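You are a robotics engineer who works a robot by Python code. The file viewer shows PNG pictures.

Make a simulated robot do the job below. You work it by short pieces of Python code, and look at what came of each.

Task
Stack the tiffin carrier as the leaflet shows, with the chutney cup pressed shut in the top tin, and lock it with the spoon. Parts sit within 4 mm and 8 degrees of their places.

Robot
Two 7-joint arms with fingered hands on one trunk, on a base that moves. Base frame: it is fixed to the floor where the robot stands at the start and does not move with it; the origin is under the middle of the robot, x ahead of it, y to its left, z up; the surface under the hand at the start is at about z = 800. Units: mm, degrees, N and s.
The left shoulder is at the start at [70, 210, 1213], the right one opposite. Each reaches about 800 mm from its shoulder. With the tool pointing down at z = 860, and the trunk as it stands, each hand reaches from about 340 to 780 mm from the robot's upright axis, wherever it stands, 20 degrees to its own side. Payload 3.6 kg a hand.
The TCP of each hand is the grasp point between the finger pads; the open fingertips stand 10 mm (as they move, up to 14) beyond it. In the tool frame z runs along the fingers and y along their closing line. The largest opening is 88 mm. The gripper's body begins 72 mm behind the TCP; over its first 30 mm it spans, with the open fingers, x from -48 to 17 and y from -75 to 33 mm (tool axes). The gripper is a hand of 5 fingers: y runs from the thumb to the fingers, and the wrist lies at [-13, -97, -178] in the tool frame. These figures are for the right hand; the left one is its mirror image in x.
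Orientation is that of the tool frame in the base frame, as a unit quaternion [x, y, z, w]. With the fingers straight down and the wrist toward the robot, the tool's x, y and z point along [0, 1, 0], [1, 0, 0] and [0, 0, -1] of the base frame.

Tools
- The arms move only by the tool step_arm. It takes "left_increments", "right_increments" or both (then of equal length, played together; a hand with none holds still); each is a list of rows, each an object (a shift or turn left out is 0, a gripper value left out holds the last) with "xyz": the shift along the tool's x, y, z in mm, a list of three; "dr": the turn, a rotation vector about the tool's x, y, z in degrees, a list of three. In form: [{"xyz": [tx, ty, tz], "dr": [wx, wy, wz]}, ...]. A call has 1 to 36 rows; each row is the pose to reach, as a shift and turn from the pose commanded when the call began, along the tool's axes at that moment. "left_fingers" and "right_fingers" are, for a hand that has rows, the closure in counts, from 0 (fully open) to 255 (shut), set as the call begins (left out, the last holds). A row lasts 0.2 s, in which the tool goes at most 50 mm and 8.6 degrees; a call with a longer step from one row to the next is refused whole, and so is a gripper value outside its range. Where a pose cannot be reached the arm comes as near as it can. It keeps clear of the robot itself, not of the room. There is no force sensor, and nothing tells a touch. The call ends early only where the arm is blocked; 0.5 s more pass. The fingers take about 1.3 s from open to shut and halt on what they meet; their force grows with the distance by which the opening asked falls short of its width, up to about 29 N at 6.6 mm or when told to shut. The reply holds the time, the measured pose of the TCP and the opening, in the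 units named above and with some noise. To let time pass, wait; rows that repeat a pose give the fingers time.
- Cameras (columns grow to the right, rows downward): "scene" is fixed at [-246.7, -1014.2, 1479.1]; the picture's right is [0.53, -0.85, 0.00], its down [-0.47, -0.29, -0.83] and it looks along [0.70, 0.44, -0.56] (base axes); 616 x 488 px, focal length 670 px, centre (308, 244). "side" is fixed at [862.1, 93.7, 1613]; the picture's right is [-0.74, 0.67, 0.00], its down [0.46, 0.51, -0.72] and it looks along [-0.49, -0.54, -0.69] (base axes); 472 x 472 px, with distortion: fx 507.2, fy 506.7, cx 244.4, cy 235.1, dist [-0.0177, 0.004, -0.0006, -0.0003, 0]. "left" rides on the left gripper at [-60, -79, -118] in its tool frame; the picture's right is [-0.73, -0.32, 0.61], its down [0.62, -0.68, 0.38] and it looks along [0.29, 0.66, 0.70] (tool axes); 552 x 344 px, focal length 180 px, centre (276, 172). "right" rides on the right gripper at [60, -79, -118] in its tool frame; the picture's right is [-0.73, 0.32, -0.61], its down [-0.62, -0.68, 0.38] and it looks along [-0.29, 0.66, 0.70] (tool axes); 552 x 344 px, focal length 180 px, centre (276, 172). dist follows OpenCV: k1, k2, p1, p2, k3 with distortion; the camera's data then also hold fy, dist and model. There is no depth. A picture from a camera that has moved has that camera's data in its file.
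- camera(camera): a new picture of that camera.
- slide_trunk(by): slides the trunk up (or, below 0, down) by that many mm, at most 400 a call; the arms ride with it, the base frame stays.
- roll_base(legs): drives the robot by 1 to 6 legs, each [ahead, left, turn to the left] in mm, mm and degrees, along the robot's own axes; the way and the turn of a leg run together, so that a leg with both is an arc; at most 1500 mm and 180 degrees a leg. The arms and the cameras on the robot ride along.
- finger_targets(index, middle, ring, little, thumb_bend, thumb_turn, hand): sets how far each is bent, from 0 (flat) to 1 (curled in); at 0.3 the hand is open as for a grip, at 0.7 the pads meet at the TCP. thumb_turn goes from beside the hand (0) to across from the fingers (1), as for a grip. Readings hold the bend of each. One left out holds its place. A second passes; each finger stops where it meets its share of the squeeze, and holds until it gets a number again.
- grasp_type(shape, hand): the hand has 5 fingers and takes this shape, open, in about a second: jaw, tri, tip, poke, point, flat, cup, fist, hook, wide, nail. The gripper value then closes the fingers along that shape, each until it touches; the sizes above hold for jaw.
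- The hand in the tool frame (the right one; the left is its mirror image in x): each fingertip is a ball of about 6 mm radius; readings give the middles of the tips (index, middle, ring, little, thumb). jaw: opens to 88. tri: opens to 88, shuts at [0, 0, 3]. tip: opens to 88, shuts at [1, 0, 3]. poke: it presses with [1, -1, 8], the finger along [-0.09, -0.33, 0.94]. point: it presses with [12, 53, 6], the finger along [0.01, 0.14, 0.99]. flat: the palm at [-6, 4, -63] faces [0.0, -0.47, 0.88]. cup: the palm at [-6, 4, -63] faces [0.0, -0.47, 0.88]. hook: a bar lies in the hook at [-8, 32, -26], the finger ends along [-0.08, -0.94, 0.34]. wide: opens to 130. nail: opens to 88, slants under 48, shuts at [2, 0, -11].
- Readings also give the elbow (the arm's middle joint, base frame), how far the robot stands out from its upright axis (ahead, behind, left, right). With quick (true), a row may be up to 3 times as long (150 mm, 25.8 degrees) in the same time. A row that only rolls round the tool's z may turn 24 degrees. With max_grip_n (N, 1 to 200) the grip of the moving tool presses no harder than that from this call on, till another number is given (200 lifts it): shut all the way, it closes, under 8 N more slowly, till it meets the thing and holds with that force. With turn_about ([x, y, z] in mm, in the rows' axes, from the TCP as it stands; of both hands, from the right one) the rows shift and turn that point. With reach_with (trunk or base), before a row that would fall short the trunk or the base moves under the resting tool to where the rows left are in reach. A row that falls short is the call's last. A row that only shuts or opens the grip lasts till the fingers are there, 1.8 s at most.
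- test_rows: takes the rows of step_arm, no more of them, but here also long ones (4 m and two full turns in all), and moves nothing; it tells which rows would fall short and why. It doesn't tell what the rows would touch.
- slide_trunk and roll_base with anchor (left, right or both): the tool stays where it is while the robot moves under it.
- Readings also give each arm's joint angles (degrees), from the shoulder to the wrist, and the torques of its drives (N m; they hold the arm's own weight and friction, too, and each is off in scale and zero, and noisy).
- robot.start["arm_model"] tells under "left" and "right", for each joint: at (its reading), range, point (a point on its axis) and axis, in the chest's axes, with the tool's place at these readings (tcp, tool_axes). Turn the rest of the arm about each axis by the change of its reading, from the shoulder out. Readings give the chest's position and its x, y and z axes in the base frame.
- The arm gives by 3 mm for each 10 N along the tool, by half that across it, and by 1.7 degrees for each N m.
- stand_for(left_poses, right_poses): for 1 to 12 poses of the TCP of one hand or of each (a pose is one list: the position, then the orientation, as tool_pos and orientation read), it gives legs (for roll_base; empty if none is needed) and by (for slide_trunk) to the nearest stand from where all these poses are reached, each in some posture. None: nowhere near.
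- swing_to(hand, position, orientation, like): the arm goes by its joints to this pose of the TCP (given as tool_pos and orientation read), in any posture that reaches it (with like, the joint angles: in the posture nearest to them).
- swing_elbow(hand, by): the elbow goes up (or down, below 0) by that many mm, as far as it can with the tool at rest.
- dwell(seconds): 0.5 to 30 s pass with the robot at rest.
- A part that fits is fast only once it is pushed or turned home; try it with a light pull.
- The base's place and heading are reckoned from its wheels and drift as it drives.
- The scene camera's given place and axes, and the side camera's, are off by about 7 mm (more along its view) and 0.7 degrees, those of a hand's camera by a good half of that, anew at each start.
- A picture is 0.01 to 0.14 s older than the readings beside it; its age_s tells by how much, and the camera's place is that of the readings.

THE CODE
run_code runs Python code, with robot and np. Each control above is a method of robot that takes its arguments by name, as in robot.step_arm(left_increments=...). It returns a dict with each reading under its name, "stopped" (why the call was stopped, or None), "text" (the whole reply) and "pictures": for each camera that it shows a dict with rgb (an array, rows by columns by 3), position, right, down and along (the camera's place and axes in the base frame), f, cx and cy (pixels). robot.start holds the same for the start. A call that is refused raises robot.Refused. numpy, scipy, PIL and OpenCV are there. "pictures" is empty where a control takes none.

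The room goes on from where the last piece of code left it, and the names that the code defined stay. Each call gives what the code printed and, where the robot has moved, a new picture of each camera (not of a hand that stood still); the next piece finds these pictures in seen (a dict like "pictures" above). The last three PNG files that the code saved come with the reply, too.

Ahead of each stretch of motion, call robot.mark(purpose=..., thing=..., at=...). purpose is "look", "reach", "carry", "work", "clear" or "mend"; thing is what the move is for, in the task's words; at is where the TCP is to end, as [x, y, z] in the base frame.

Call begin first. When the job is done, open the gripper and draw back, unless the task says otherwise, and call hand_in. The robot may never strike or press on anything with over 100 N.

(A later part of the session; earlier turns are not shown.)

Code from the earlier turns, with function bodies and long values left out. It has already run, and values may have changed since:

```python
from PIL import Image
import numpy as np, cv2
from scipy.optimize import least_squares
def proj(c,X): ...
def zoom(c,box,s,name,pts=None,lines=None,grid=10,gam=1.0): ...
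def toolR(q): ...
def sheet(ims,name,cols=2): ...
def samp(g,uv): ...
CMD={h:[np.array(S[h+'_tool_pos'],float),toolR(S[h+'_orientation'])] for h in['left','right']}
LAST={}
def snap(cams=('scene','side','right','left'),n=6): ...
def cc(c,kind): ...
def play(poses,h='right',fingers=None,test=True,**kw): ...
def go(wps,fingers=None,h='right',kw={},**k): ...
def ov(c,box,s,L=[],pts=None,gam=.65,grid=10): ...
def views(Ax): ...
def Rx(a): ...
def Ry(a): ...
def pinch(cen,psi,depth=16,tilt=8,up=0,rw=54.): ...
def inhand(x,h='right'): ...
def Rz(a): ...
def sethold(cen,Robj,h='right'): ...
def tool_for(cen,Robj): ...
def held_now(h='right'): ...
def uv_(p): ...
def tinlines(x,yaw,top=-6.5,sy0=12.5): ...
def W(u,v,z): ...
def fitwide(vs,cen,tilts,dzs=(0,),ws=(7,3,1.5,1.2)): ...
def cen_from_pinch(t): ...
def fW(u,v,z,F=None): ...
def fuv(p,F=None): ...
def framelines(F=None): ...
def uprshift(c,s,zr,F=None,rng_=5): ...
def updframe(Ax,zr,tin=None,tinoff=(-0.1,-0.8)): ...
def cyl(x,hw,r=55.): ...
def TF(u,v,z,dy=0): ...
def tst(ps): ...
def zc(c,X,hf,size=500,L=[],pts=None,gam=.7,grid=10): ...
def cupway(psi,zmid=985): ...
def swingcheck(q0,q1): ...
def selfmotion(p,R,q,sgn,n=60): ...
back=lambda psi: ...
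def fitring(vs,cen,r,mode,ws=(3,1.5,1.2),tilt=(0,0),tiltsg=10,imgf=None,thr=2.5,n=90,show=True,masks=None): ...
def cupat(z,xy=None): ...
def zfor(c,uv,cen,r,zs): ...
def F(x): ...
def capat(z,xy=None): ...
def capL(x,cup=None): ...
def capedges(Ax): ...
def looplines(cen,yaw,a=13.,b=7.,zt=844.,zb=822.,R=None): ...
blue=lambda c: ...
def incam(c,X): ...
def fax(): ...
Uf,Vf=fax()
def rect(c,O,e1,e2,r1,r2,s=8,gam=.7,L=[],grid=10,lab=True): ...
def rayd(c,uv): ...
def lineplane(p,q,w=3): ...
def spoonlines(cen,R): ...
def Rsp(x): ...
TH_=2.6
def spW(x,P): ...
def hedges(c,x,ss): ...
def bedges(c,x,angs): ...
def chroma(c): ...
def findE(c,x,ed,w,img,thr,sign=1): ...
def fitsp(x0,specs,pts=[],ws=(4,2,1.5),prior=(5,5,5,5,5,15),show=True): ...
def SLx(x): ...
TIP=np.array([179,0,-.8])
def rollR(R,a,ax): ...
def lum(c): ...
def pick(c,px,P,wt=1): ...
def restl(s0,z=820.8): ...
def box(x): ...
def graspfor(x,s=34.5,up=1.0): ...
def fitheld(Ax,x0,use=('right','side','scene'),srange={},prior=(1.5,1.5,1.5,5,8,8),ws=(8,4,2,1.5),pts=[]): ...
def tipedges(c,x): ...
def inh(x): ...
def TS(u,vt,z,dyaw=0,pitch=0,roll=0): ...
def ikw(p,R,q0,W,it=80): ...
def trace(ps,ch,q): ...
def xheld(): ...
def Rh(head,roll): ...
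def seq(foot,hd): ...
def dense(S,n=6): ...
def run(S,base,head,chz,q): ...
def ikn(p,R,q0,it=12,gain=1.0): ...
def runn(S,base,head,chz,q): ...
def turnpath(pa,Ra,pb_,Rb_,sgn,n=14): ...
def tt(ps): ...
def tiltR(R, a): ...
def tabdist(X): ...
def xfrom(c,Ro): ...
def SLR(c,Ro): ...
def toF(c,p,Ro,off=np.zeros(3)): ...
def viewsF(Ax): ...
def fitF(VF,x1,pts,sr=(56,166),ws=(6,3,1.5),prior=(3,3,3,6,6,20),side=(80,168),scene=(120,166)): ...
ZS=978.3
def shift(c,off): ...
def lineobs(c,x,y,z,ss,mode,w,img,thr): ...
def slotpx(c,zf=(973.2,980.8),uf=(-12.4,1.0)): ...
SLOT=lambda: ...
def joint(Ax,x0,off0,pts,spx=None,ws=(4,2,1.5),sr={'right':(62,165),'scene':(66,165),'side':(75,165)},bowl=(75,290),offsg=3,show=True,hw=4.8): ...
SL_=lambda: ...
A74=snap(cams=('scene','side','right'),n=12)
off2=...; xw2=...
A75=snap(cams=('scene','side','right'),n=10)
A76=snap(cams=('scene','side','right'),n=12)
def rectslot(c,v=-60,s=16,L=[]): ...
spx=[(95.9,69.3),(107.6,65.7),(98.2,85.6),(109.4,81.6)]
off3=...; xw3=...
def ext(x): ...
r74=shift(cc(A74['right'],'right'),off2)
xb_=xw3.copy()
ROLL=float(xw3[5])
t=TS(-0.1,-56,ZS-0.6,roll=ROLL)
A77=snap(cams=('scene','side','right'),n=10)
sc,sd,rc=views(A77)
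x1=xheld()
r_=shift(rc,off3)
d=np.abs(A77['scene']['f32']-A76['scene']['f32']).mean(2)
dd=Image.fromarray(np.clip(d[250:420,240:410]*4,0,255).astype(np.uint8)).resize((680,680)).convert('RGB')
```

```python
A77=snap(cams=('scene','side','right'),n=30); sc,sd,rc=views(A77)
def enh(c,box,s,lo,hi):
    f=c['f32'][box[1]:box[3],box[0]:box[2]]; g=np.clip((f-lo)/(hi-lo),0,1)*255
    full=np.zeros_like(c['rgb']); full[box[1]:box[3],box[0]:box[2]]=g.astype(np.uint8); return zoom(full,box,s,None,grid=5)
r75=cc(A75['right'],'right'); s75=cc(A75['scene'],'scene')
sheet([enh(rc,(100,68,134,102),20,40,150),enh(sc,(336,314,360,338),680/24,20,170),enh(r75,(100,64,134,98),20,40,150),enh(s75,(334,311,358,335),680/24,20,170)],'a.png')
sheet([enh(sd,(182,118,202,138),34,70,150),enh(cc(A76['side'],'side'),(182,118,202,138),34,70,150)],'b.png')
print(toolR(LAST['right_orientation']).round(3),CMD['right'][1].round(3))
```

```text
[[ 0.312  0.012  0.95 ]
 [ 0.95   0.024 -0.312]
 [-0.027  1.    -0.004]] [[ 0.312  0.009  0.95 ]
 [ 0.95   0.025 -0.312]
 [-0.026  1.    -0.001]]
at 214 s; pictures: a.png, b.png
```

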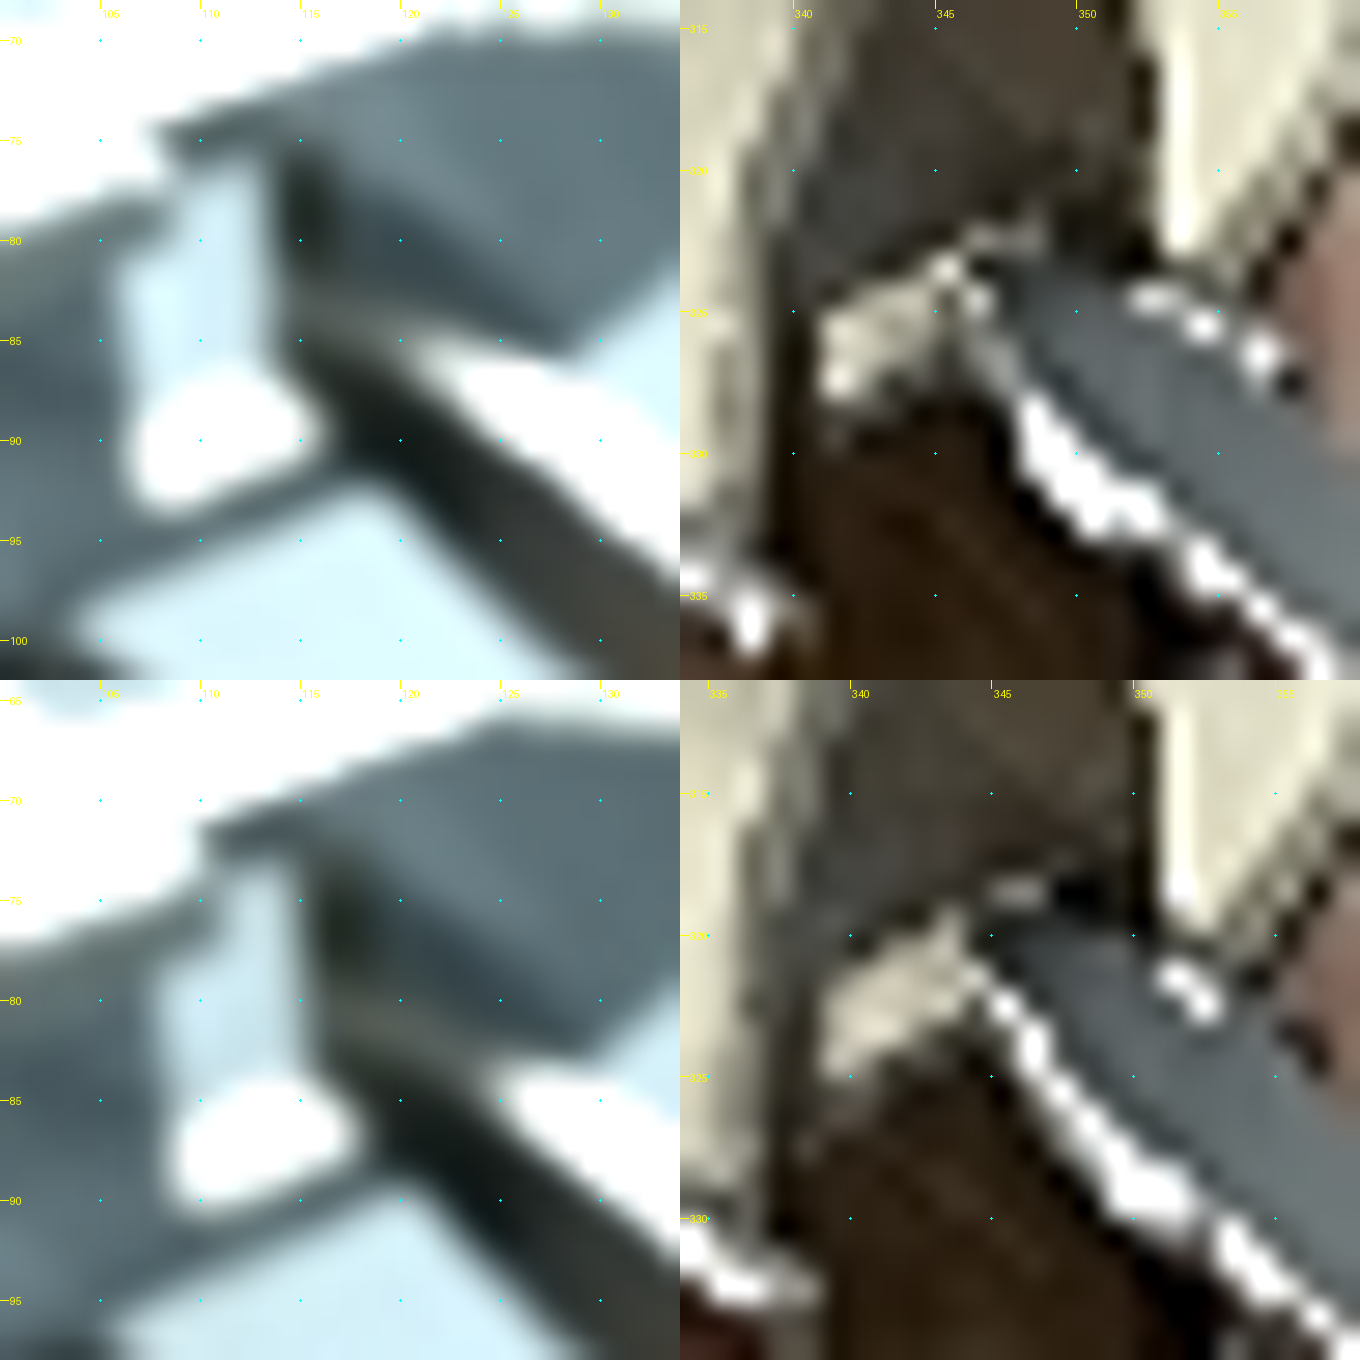

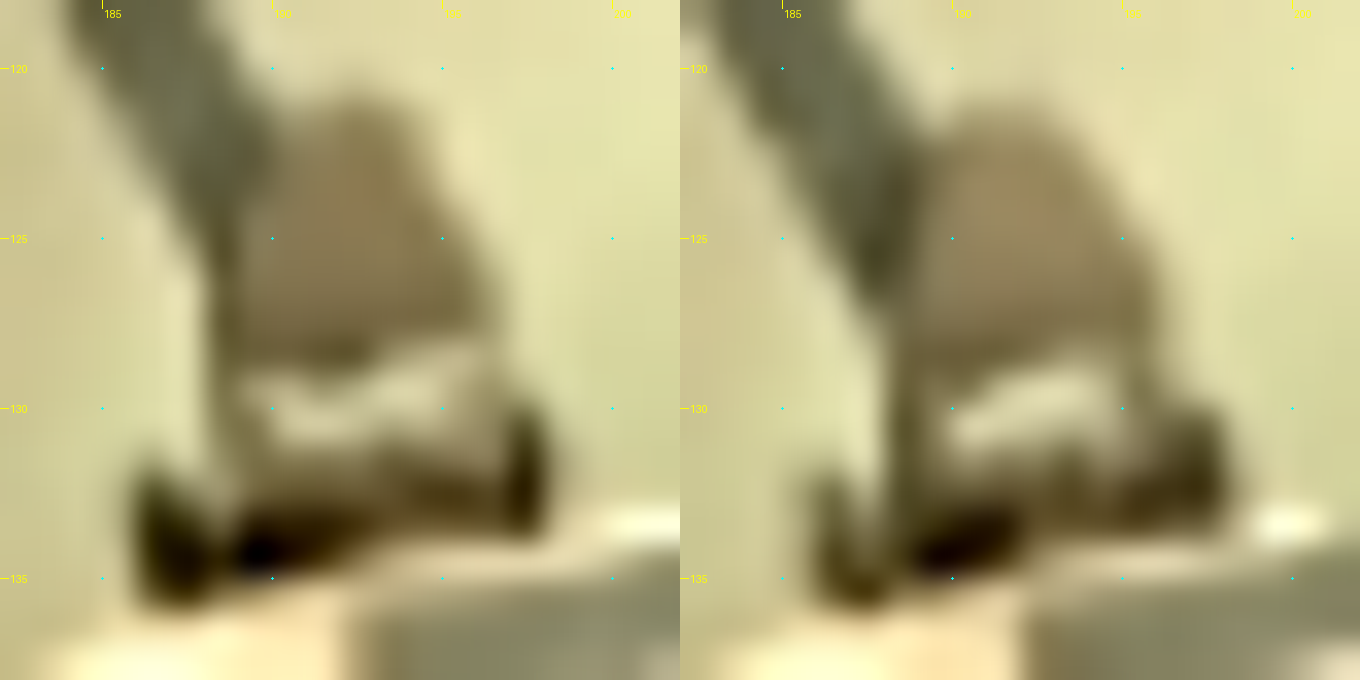

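```python
def tmatch(ca,cb,box,rng_=8,mask=None):
    ga,gb=lum(ca),lum(cb); ys,xs=np.mgrid[box[1]:box[3],box[0]:box[2]]; P=np.c_[xs.ravel()+.5,ys.ravel()+.5]
    if mask is not None: P=P[mask(P)]
    from scipy.ndimage import gaussian_filter
    ga,gb=gaussian_filter(ga,.8),gaussian_filter(gb,.8); a=samp(ga,P); best=min(((np.abs(samp(gb,P+[dx,dy])-a).mean(),dx,dy) for dx in range(-rng_,rng_+1) for dy in range(-rng_,rng_+1)))
    f=least_squares(lambda d:samp(gb,P+d)-a,best[1:],loss='soft_l1',f_scale=5,diff_step=None); return f.x
s76=cc(A76['scene'],'scene'); r76=cc(A76['right'],'right')
def slotfit(c,guess):
    """slot corners in a hand picture from the upright's outline, by matching picture A76"""
    return guess
res={}
for nm,Ax,g in [('74',A74,(-4,3)),('75',A75,(9,4)),('76',A76,(0,0)),('77',A77,(8,8))]:
    s_=cc(Ax['scene'],'scene'); d=tmatch(s76,s_,(337,307,356,321),6)
    J=np.array([proj(s76,fW(0,-60,990)+e)[0]-proj(s76,fW(0,-60,990))[0] for e in (Uf,Vf+np.array([0,0,.66]))]).T; uv=np.linalg.solve(J,d); D=uv[0]*Uf+uv[1]*(Vf+np.array([0,0,.66]))*(178/190)
    print(nm,'scene shift',d.round(2),'carrier moved u,v',uv.round(1)); res[nm]=D
sheet([enh(cc(Ax['right'],'right'),(85,58,125,98),17,50,190) for Ax in (A74,A75,A76,A77)],'a.png')
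```

```text
74 scene shift [ 0.05 -0.05] carrier moved u,v [0.1 0. ]
75 scene shift [-3.49 -5.58] carrier moved u,v [-0.2  6.1]
76 scene shift [0. 0.] carrier moved u,v [ 0. -0.]
77 scene shift [-1.47 -2.29] carrier moved u,v [-0.1  2.5]
at 214 s; pictures: a.png
```

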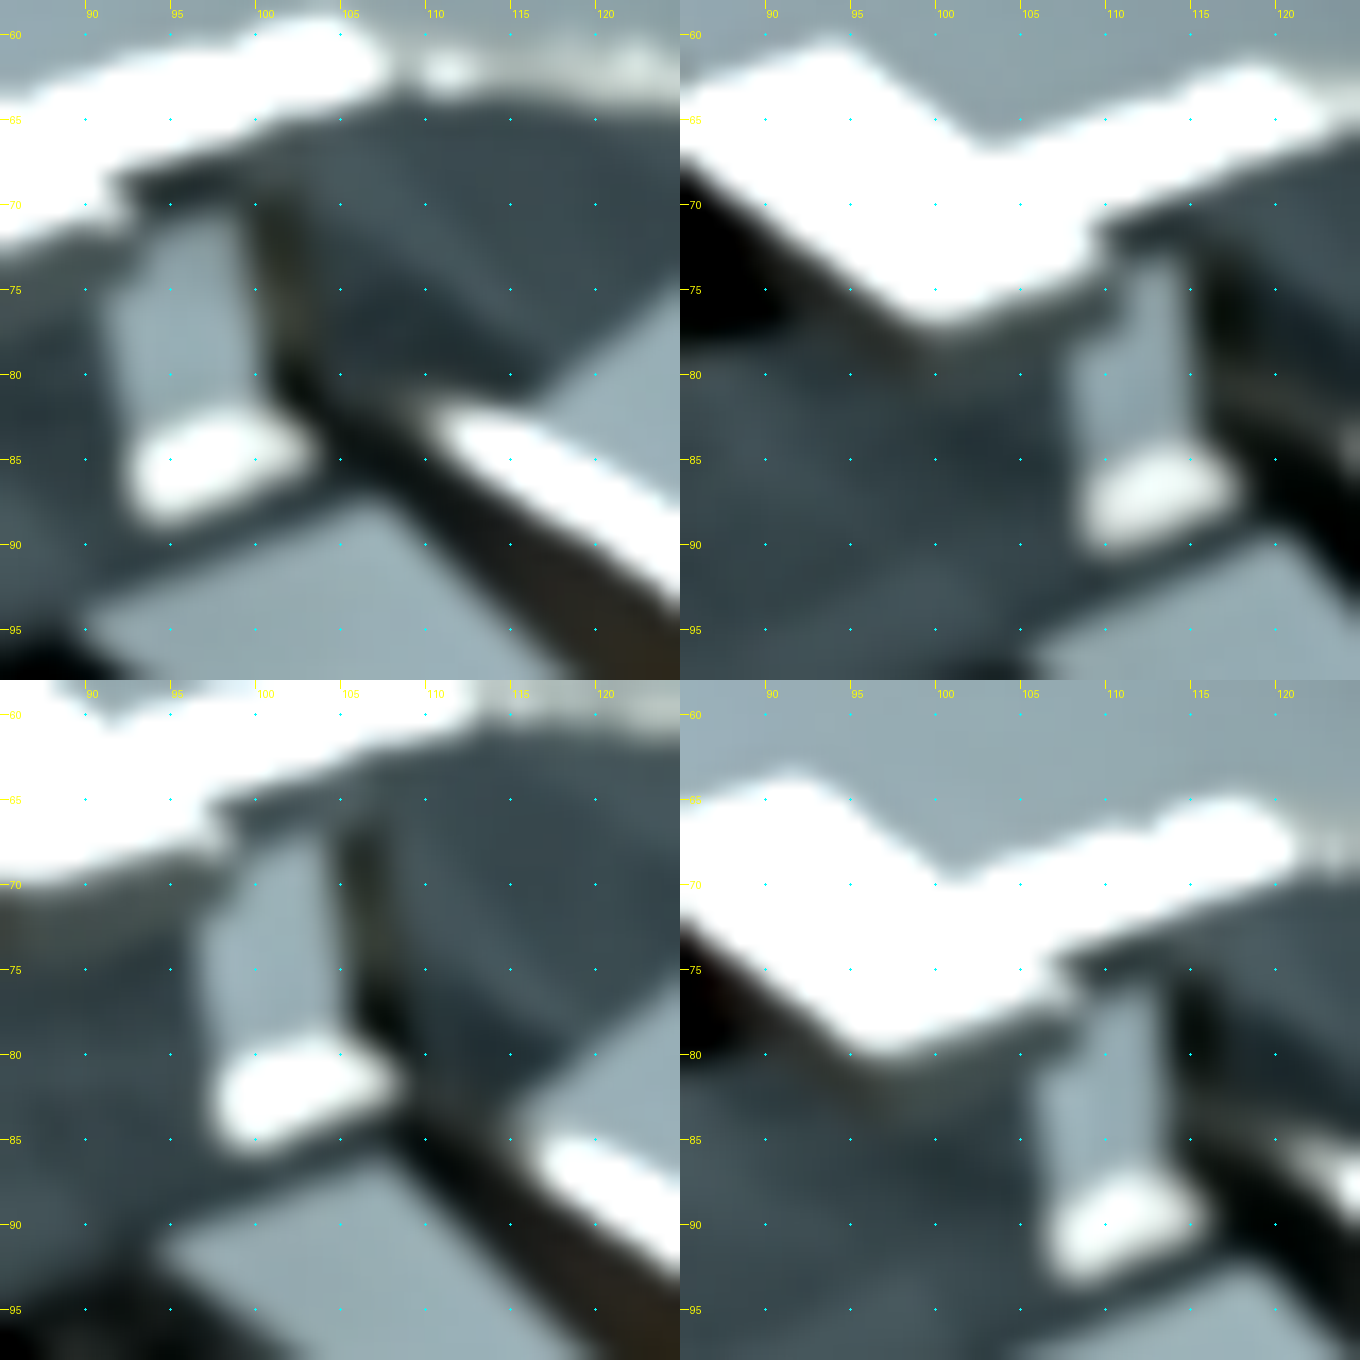

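```python
r76s=shift(r76,off3); base_px=np.array([proj(r76s,fW(u,-60,z))[0] for u in(-6.6,7.3) for z in(973.8,981.5)]); print(base_px.round(1))
SLOT=lambda:[fW(u,-60,z) for u in(-7.0,6.9) for z in(ZS-3.85,ZS+3.85)]
corner={'74':(93.3,88.9),'75':(109.1,90.9),'76':(98.3,86.1),'77':(107.2,93.4)}
def moved(Ax,D):
    o={}
    for k in Ax:
        o[k]=dict(Ax[k])
        if k!='right': o[k]['position']=np.array(Ax[k]['position'])-D
    return o
fits={}
for nm,Ax,xi_ in [('74',A74,xw2),('75',A75,xw2+np.r_[4.5*Vf+1.5*Uf,0,0,0]),('76',A76,xw3),('77',A77,xw2+np.r_[4.5*Vf+1.5*Uf,0,0,0])]:
    sc_=1-0.004*(corner[nm][0]-98.3); px=np.array(corner[nm])+(base_px-base_px[2])*sc_+(base_px[2]-np.array(corner['76']))
    Am=moved(Ax,res[nm]); o0=off3.copy()
    # start the hand camera's offset from the slot alone
    rr=cc(Am['right'],'right'); o0=least_squares(lambda o:np.r_[np.concatenate([proj(shift(rr,o),X)[0]-u for X,u in zip(SLOT(),px)]),(o-(off3-res[nm]))/3],o0).x
    print(nm,end=' '); fits[nm]=joint(Am,xi_,o0,[],px,ws=(5,3,1.5),sr={'right':(62,165),'scene':(66,165),'side':(70,140)})+(Am,)
ims=[]
for nm in ('75','77'):
    x,o,Am=fits[nm]; full=[spW(x,[[179,y,z] for y,z in[(5,0),(-5,0),(-5,-TH_),(5,-TH_),(5,0)]])]
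    ims+=[rectslot(shift(cc(Am['right'],'right'),o),L=SL_()+SLx(x)+full),rectslot(cc(Am['scene'],'scene'),L=SL_()+SLx(x)+full)]
sheet(ims,'a.png')
```

```text
[[ 95.3  69.7]
 [106.9  66.2]
 [ 98.   86.1]
 [108.6  82.2]]
74 tip uvz [ -0.7 -64.6] 979.5 bowl [  -0.8 -243.6] 979.0 yaw-th -0.05 pitch -0.16 roll 5.4 off uvz [-5.2 -8.9 -7.1] n 175 rms 0.27
75 tip uvz [  1.1 -60. ] 980.5 bowl [   0.3 -238.9] 973.1 yaw-th -0.28 pitch -2.38 roll 5.9 off uvz [ -6.2 -14.8  -8. ] n 173 rms 0.3
76 tip uvz [  1.8 -64.6] 977.6 bowl [   0.6 -243.6] 975.8 yaw-th -0.38 pitch -0.6 roll 5.7 off uvz [-6.4 -9.4 -5.9] n 176 rms 0.25
77 tip uvz [  0.8 -60.1] 980.0 bowl [  -1.3 -239. ] 976.0 yaw-th -0.67 pitch -1.28 roll 5.8 off uvz [ -5.7 -10.5  -7.5] n 175 rms 0.28
at 214 s; pictures: a.png
```

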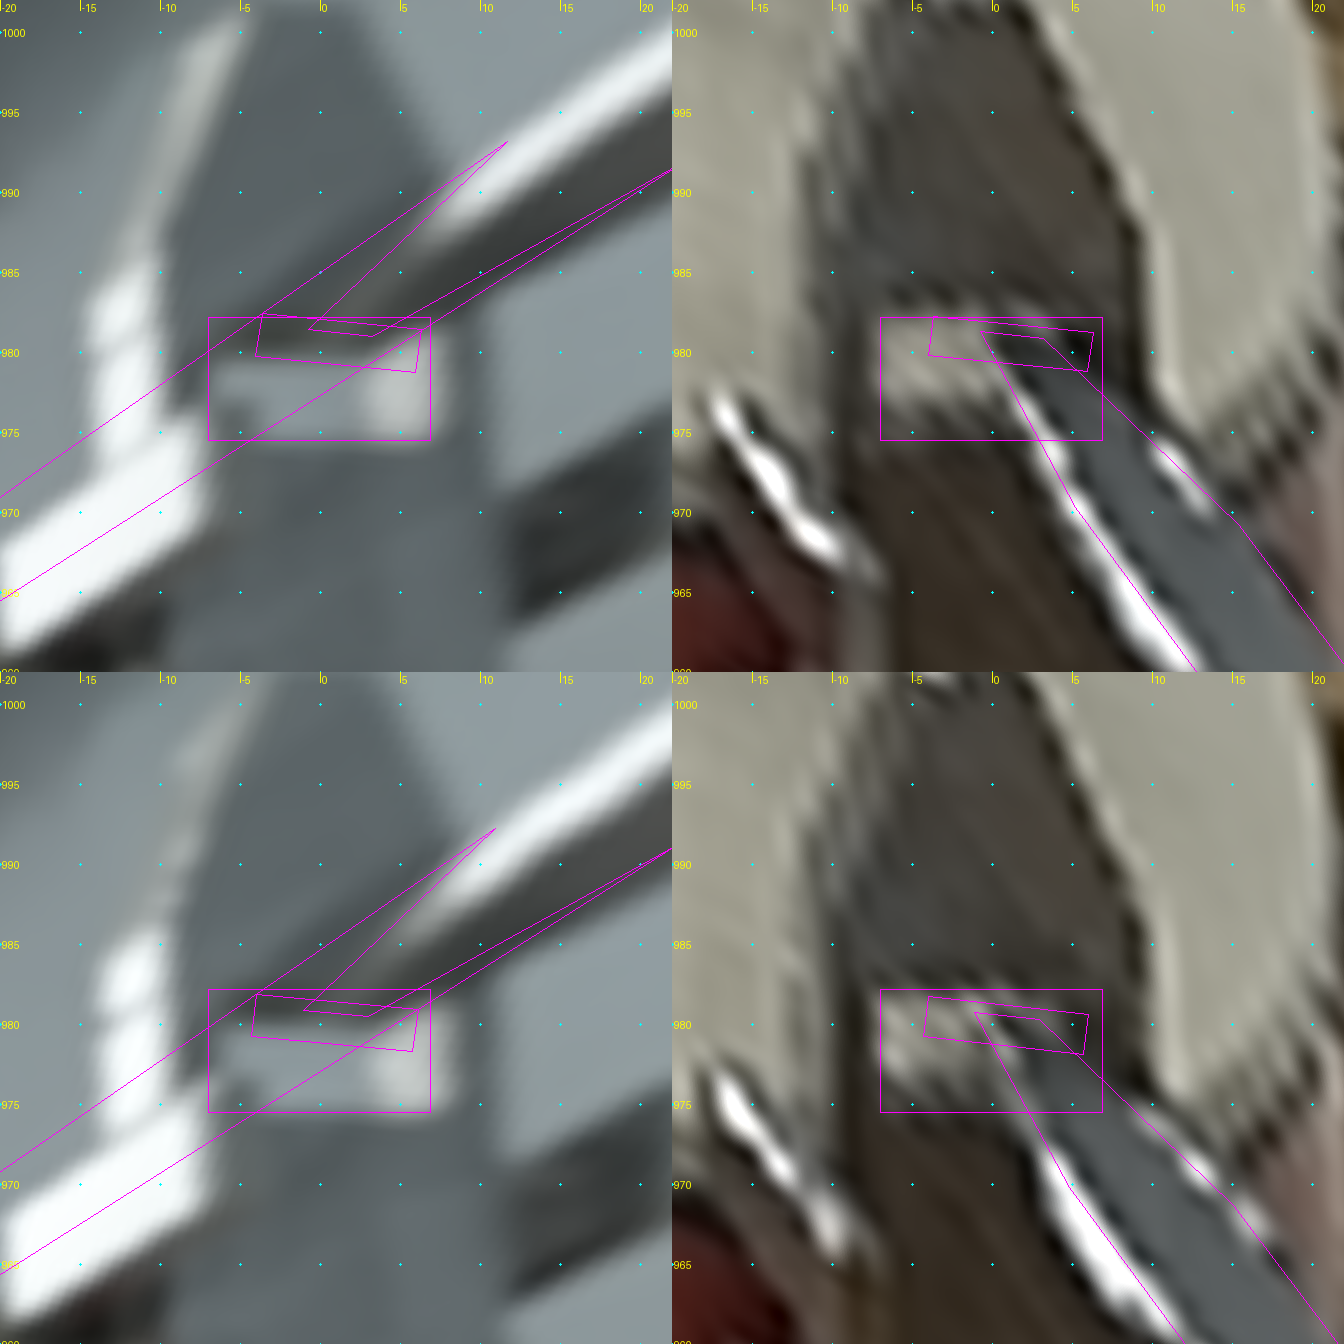

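```python
t=TS(-0.8,-61.8,ZS-2.0,roll=ROLL)
robot.mark(purpose='mend',thing='spoon',at=[float(v) for v in t[0]])
go([(t[0],t[1],2.5)],acc=2)
A78=snap(cams=('scene','side','right'),n=12)
def measure(Ax,x0,cg,sr=None,moved_=True):
    s_=cc(Ax['scene'],'scene'); d=tmatch(s76,s_,(337,307,356,321),6)
    J=np.array([proj(s76,fW(0,-60,990)+e)[0]-proj(s76,fW(0,-60,990))[0] for e in (Uf,Vf+np.array([0,0,.66]))]).T; uv=np.linalg.solve(J,d); D=uv[0]*Uf+uv[1]*(Vf+np.array([0,0,.66]))*(178/190)
    print('carrier moved u,v',uv.round(1))
    rr=cc(Ax['right'],'right')
    # find the slot by matching the lower part of the upright and the slot's floor
    g=np.array(cg)-np.array(corner['76']); ys,xs=np.mgrid[68:90,90:104]; P=np.c_[xs.ravel()+.5,ys.ravel()+.5]; a=samp(lum(r76),P); gb=lum(rr)
    best=min(((np.abs(samp(gb,P+g+[dx,dy])-a).mean(),dx,dy) for dx in range(-7,8) for dy in range(-7,8)))
    dd=least_squares(lambda d:samp(gb,P+d)-a,g+best[1:],loss='soft_l1',f_scale=5).x; c_=np.array(corner['76'])+dd; print('slot corner',c_.round(1))
    px=c_+(base_px-base_px[2])*(1-0.004*dd[0])+(base_px[2]-np.array(corner['76']))
    Am=moved(Ax,D); o0=least_squares(lambda o:np.r_[np.concatenate([proj(shift(rr,o),X)[0]-u for X,u in zip(SLOT(),px)]),(o-(off3-D))/3],off3).x
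    x,o=joint(Am,x0,o0,[],px,ws=(5,3,1.5),sr=sr or {'right':(62,160),'scene':(66,160),'side':(70,135)})
    return x,o,Am
x,o,Am=measure(A78,xheld(),(103,88)); x78=x
full=[spW(x,[[179,y,z] for y,z in[(5,0),(-5,0),(-5,-TH_),(5,-TH_),(5,0)]])]
sheet([rectslot(shift(cc(Am['right'],'right'),o),L=SL_()+full),rectslot(cc(Am['scene'],'scene'),L=SL_()+full)],'a.png')
```

```text
t 215.4 stop None pos [209.3, -875.0, 978.6] yaw 63.8 z [ 0.95  -0.312 -0.004] gap 0.0 q [7.1, 15.0, 75.6, 81.5, -55.1, 61.1, 75.1]
  rows 4 cmd [ 210.9 -875.6  978.8] err [-1.6  0.6 -0.2] bend [0.7, 0.71, 1.0, 1.0, 0.7, 1.0] tips [[7.5, 3.0, 3.2], [-7.4, 3.5, 4.1], [-21.3, -3.0, -54.9], [-30.9, -4.6, -59.2], [-0.9, -7.0, 2.6]] tq [2.89, 9.86, -0.1, 5.88, 0.59, 0.12, -0.01]
carrier moved u,v [-0.  0.]
slot corner [105.6  94.2]
tip uvz [ -2.  -61.2] 978.3 bowl [  -2.2 -240.2] 976.3 yaw-th -0.05 pitch -0.62 roll 5.5 off uvz [-5.8 -8.7 -5. ] n 170 rms 0.33
at 215 s; pictures: scene, right, side, a.png
```

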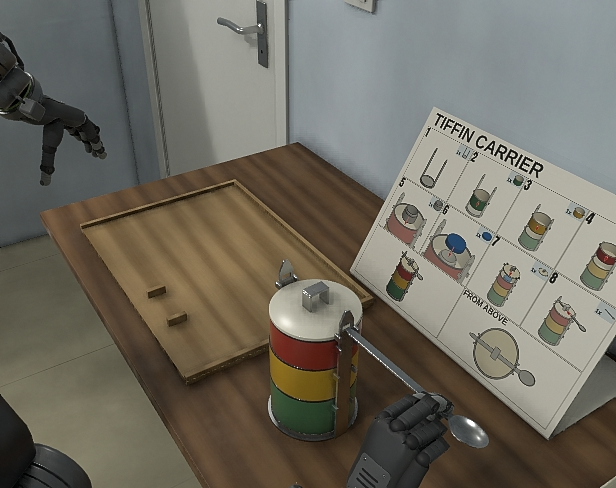

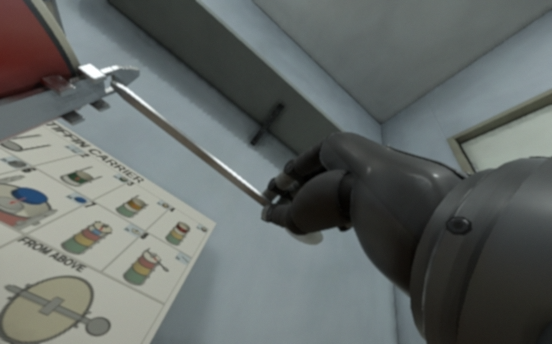

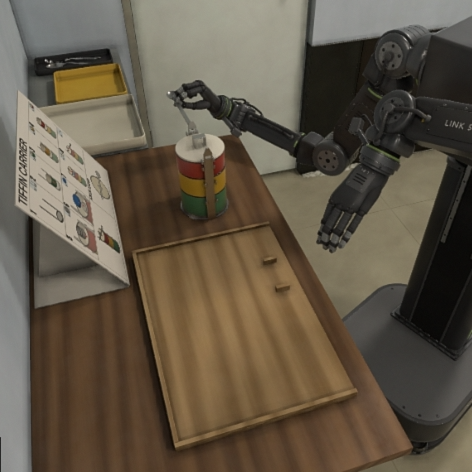

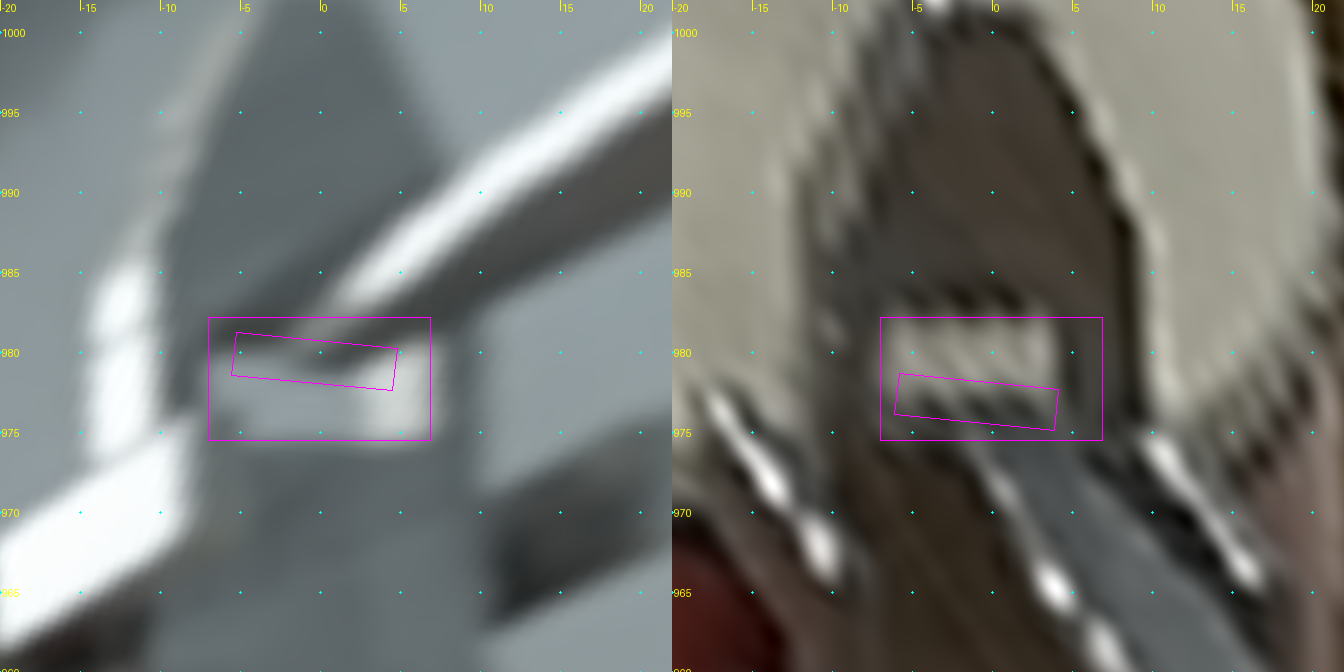

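```python
A79=snap(('scene','side','right'),8)
x79,o79,Am79=measure(A79,x78,(105.6,94.2))
print(x79)
from PIL import Image
for k in ('scene','side','right'):
    c=cc(A79[k],k)
    Image.fromarray(np.clip(c['rgb'],0,255).astype(np.uint8)).resize((c['rgb'].shape[1]*2,c['rgb'].shape[0]*2),Image.LANCZOS).save(f'/tmp/{k}.png')
```

```text
carrier moved u,v [-0.  0.]
slot corner [105.7  94.2]
tip uvz [ -2.  -61.2] 978.3 bowl [  -2.2 -240.2] 976.3 yaw-th -0.05 pitch -0.62 roll 5.5 off uvz [-5.8 -8.6 -5.1] n 170 rms 0.33
[ 198.02022569 -914.47148326  977.61891196   68.82206679   -0.62496227    5.52566964]
at 215 s; pictures: scene.png, side.png, right.png
```

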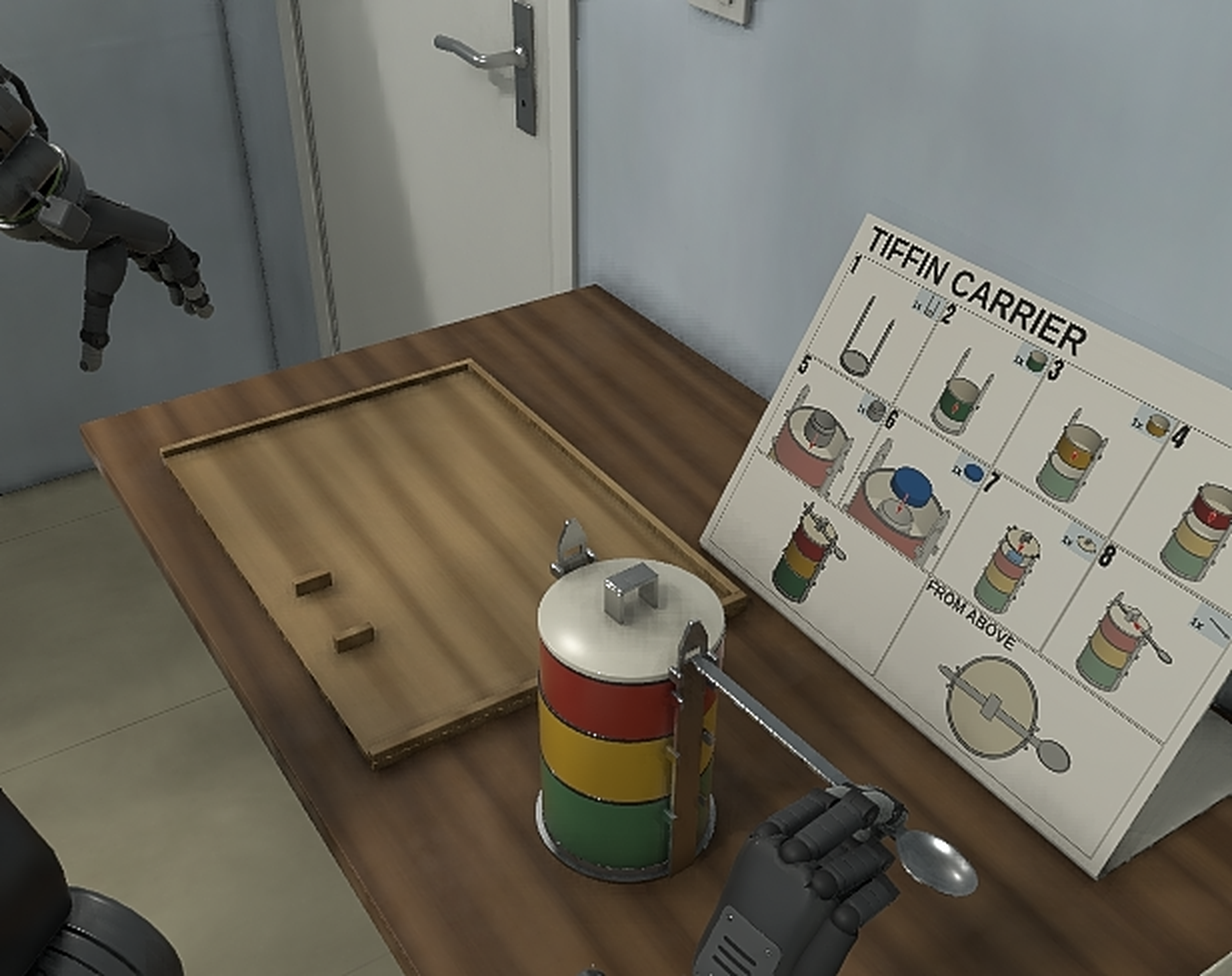

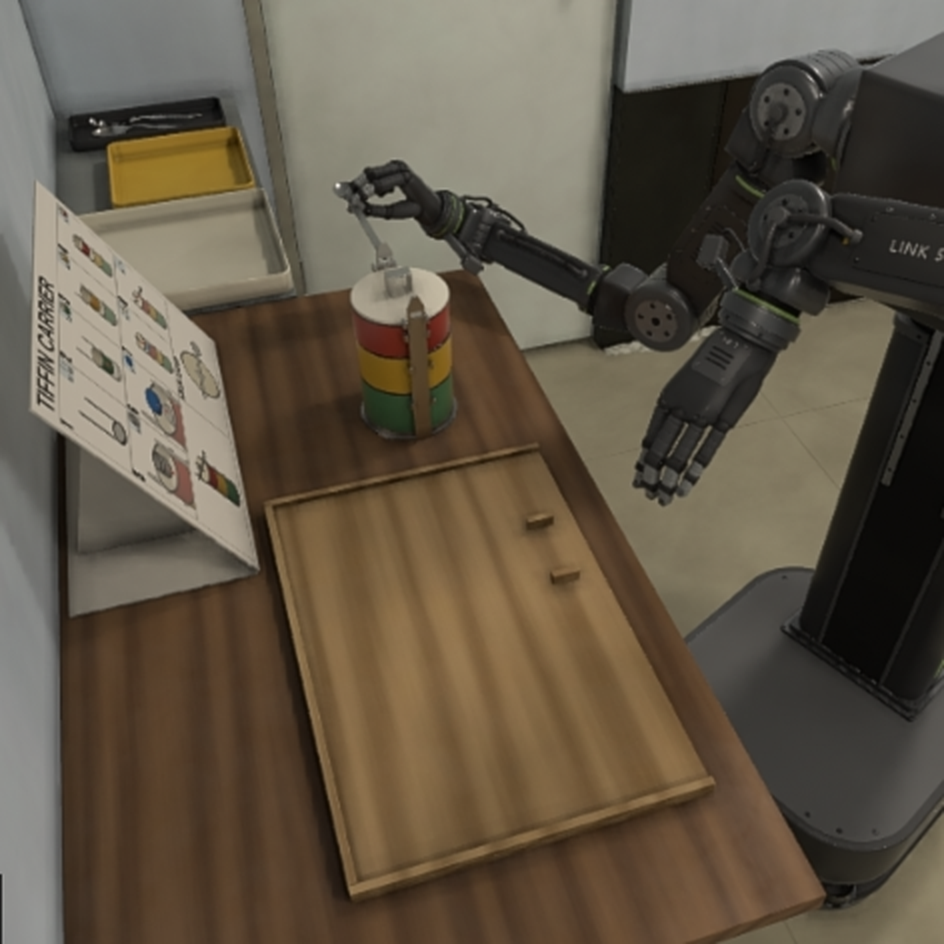

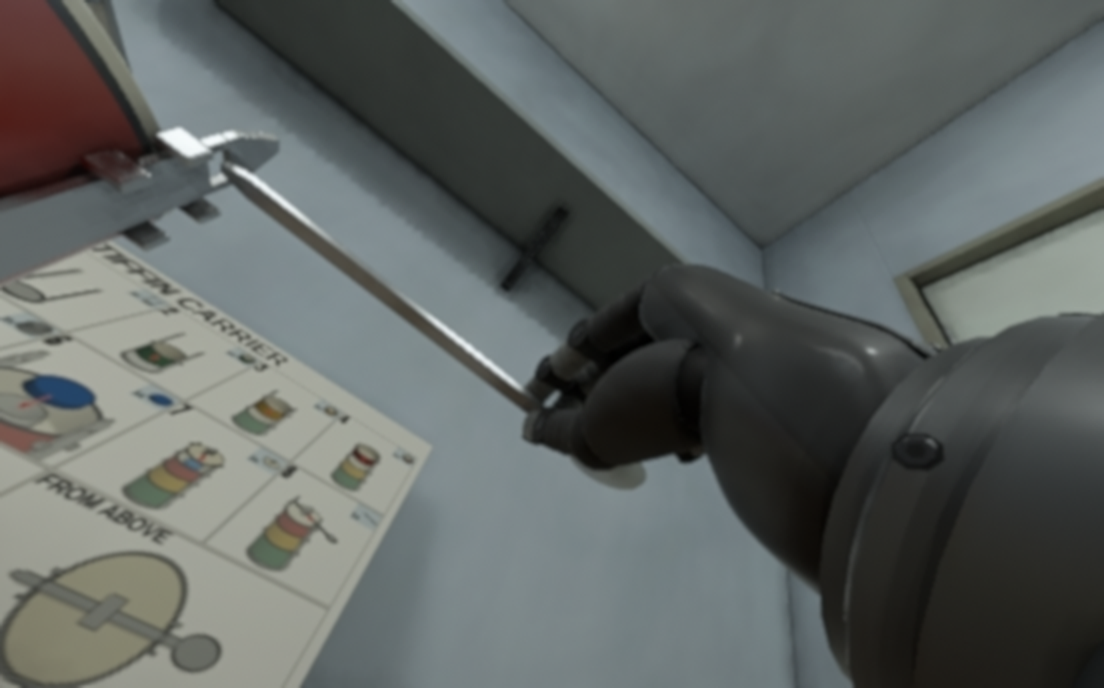

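```python
s_=cc(A79['scene'],'scene'); r_=shift(cc(A79['right'],'right'),o79)
ims=[zc(s_,fW(0,-60,980),22,640),zc(s_,fW(0,-60,980),22,640,L=SL_()+SLx(x79)),zc(r_,fW(0,-60,980),28,640),zc(r_,fW(0,-60,980),28,640,L=SL_()+SLx(x79))]
sheet(ims,'/tmp/a.png')
```

```text
at 215 s; pictures: a.png
```

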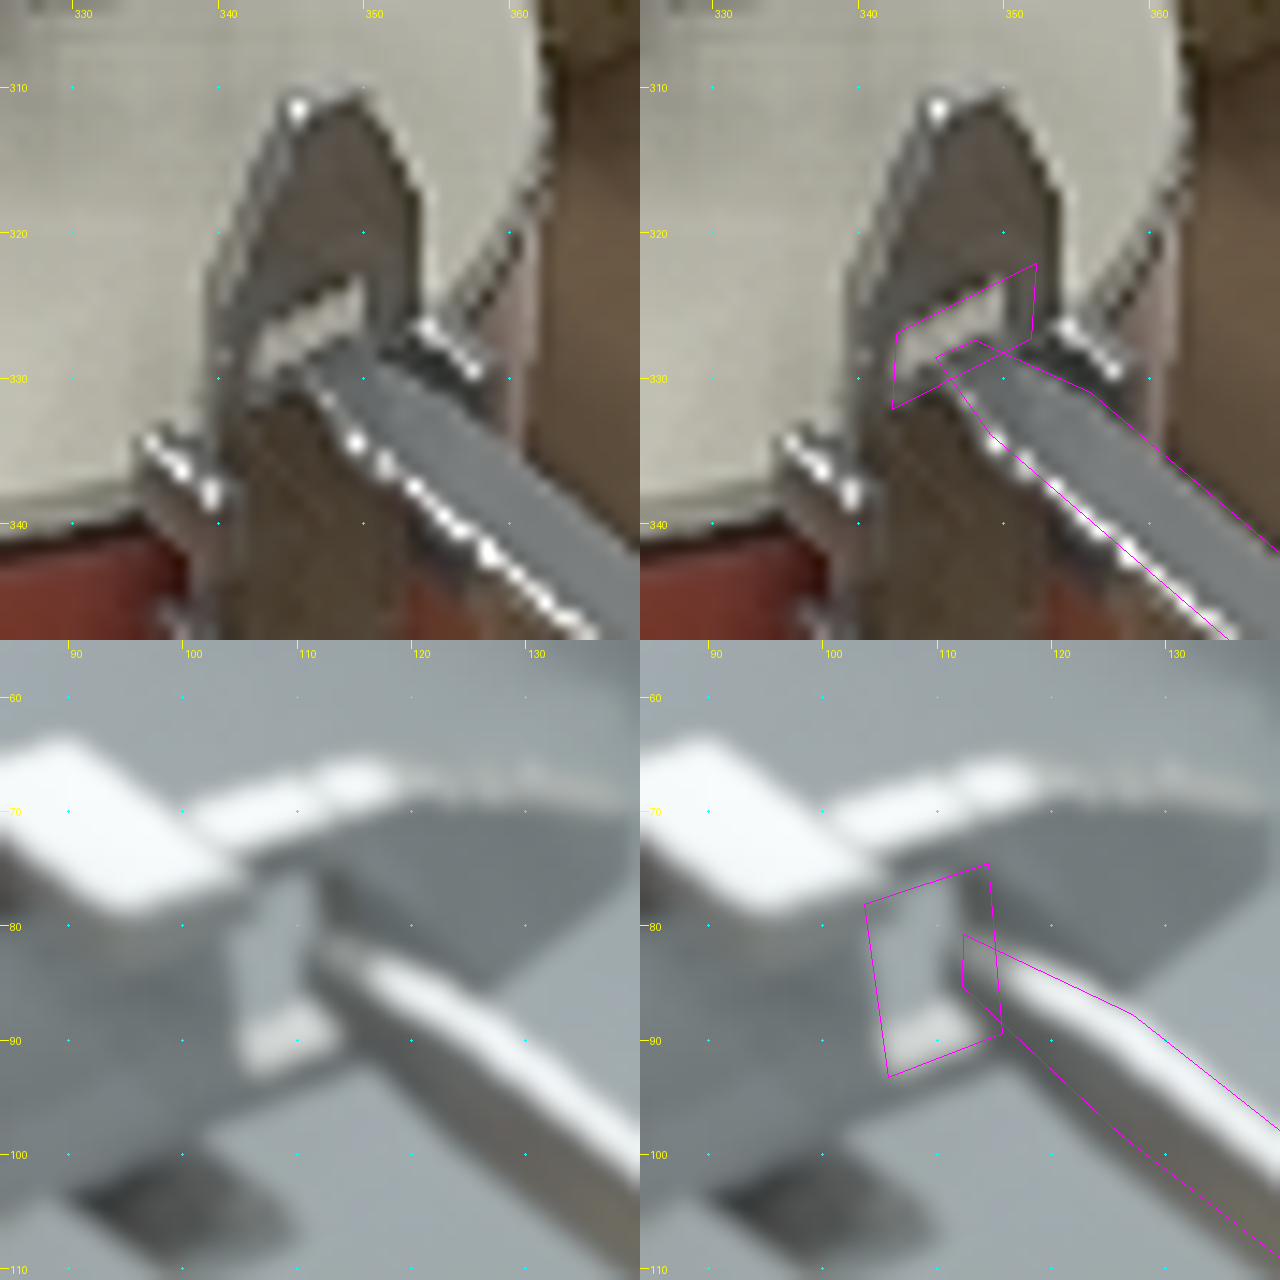

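```python
sethold(x79[:3],Rsp(x79))
robot.mark(purpose='work',thing='spoon into the slot of the near upright',at=[float(v) for v in TS(-1.0,-55.0,976.6,roll=ROLL,pitch=-0.3)[0]])
ps=[TS(-1.6,-61.2,977.2,roll=ROLL,pitch=-0.45),TS(-1.2,-61.0,976.5,roll=ROLL,pitch=-0.3),TS(-1.2,-60.2,976.4,roll=ROLL,pitch=-0.3),TS(-1.2,-58.7,976.4,roll=ROLL,pitch=-0.3),TS(-1.2,-56.8,976.4,roll=ROLL,pitch=-0.3),TS(-1.2,-55.2,976.4,roll=ROLL,pitch=-0.3)]
r=play(ps)
A80=snap(('scene','side','right'),8)
x80,o80,Am80=measure(A80,xheld(),(105.6+3,94.2+1))
s_=cc(A80['scene'],'scene'); r_=shift(cc(A80['right'],'right'),o80)
ims=[zc(s_,fW(0,-60,980),22,640),zc(s_,fW(0,-60,980),22,640,L=SL_()+SLx(x80)),zc(r_,fW(0,-60,980),28,640),zc(r_,fW(0,-60,980),28,640,L=SL_()+SLx(x80))]
sheet(ims,'/tmp/a.png')
```

```text
t 217.0 stop None pos [213.7, -871.4, 978.7] yaw 66.35 z [ 0.95  -0.313 -0.003] gap 0.0 q [7.2, 14.4, 75.1, 82.2, -55.3, 60.6, 75.0]
  rows 6 cmd [ 214.  -870.3  977.8] err [-0.3 -1.1  0.9] bend [0.7, 0.71, 1.0, 1.0, 0.7, 1.0] tips [[7.5, 3.0, 3.2], [-7.4, 3.5, 4.1], [-21.3, -3.0, -54.9], [-30.9, -4.6, -59.2], [-0.9, -7.0, 2.6]] tq [2.9, 8.71, -0.32, 6.28, 0.6, 0.06, 0.02]
carrier moved u,v [-0.  0.]
slot corner [110.5  97.9]
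tip uvz [ -0.7 -57.3] 979.0 bowl [  -1.  -236.3] 977.1 yaw-th -0.11 pitch -0.6 roll 5.8 off uvz [-6.3 -9.6 -4.3] n 169 rms 0.37
at 217 s; pictures: scene, right, side, a.png
```

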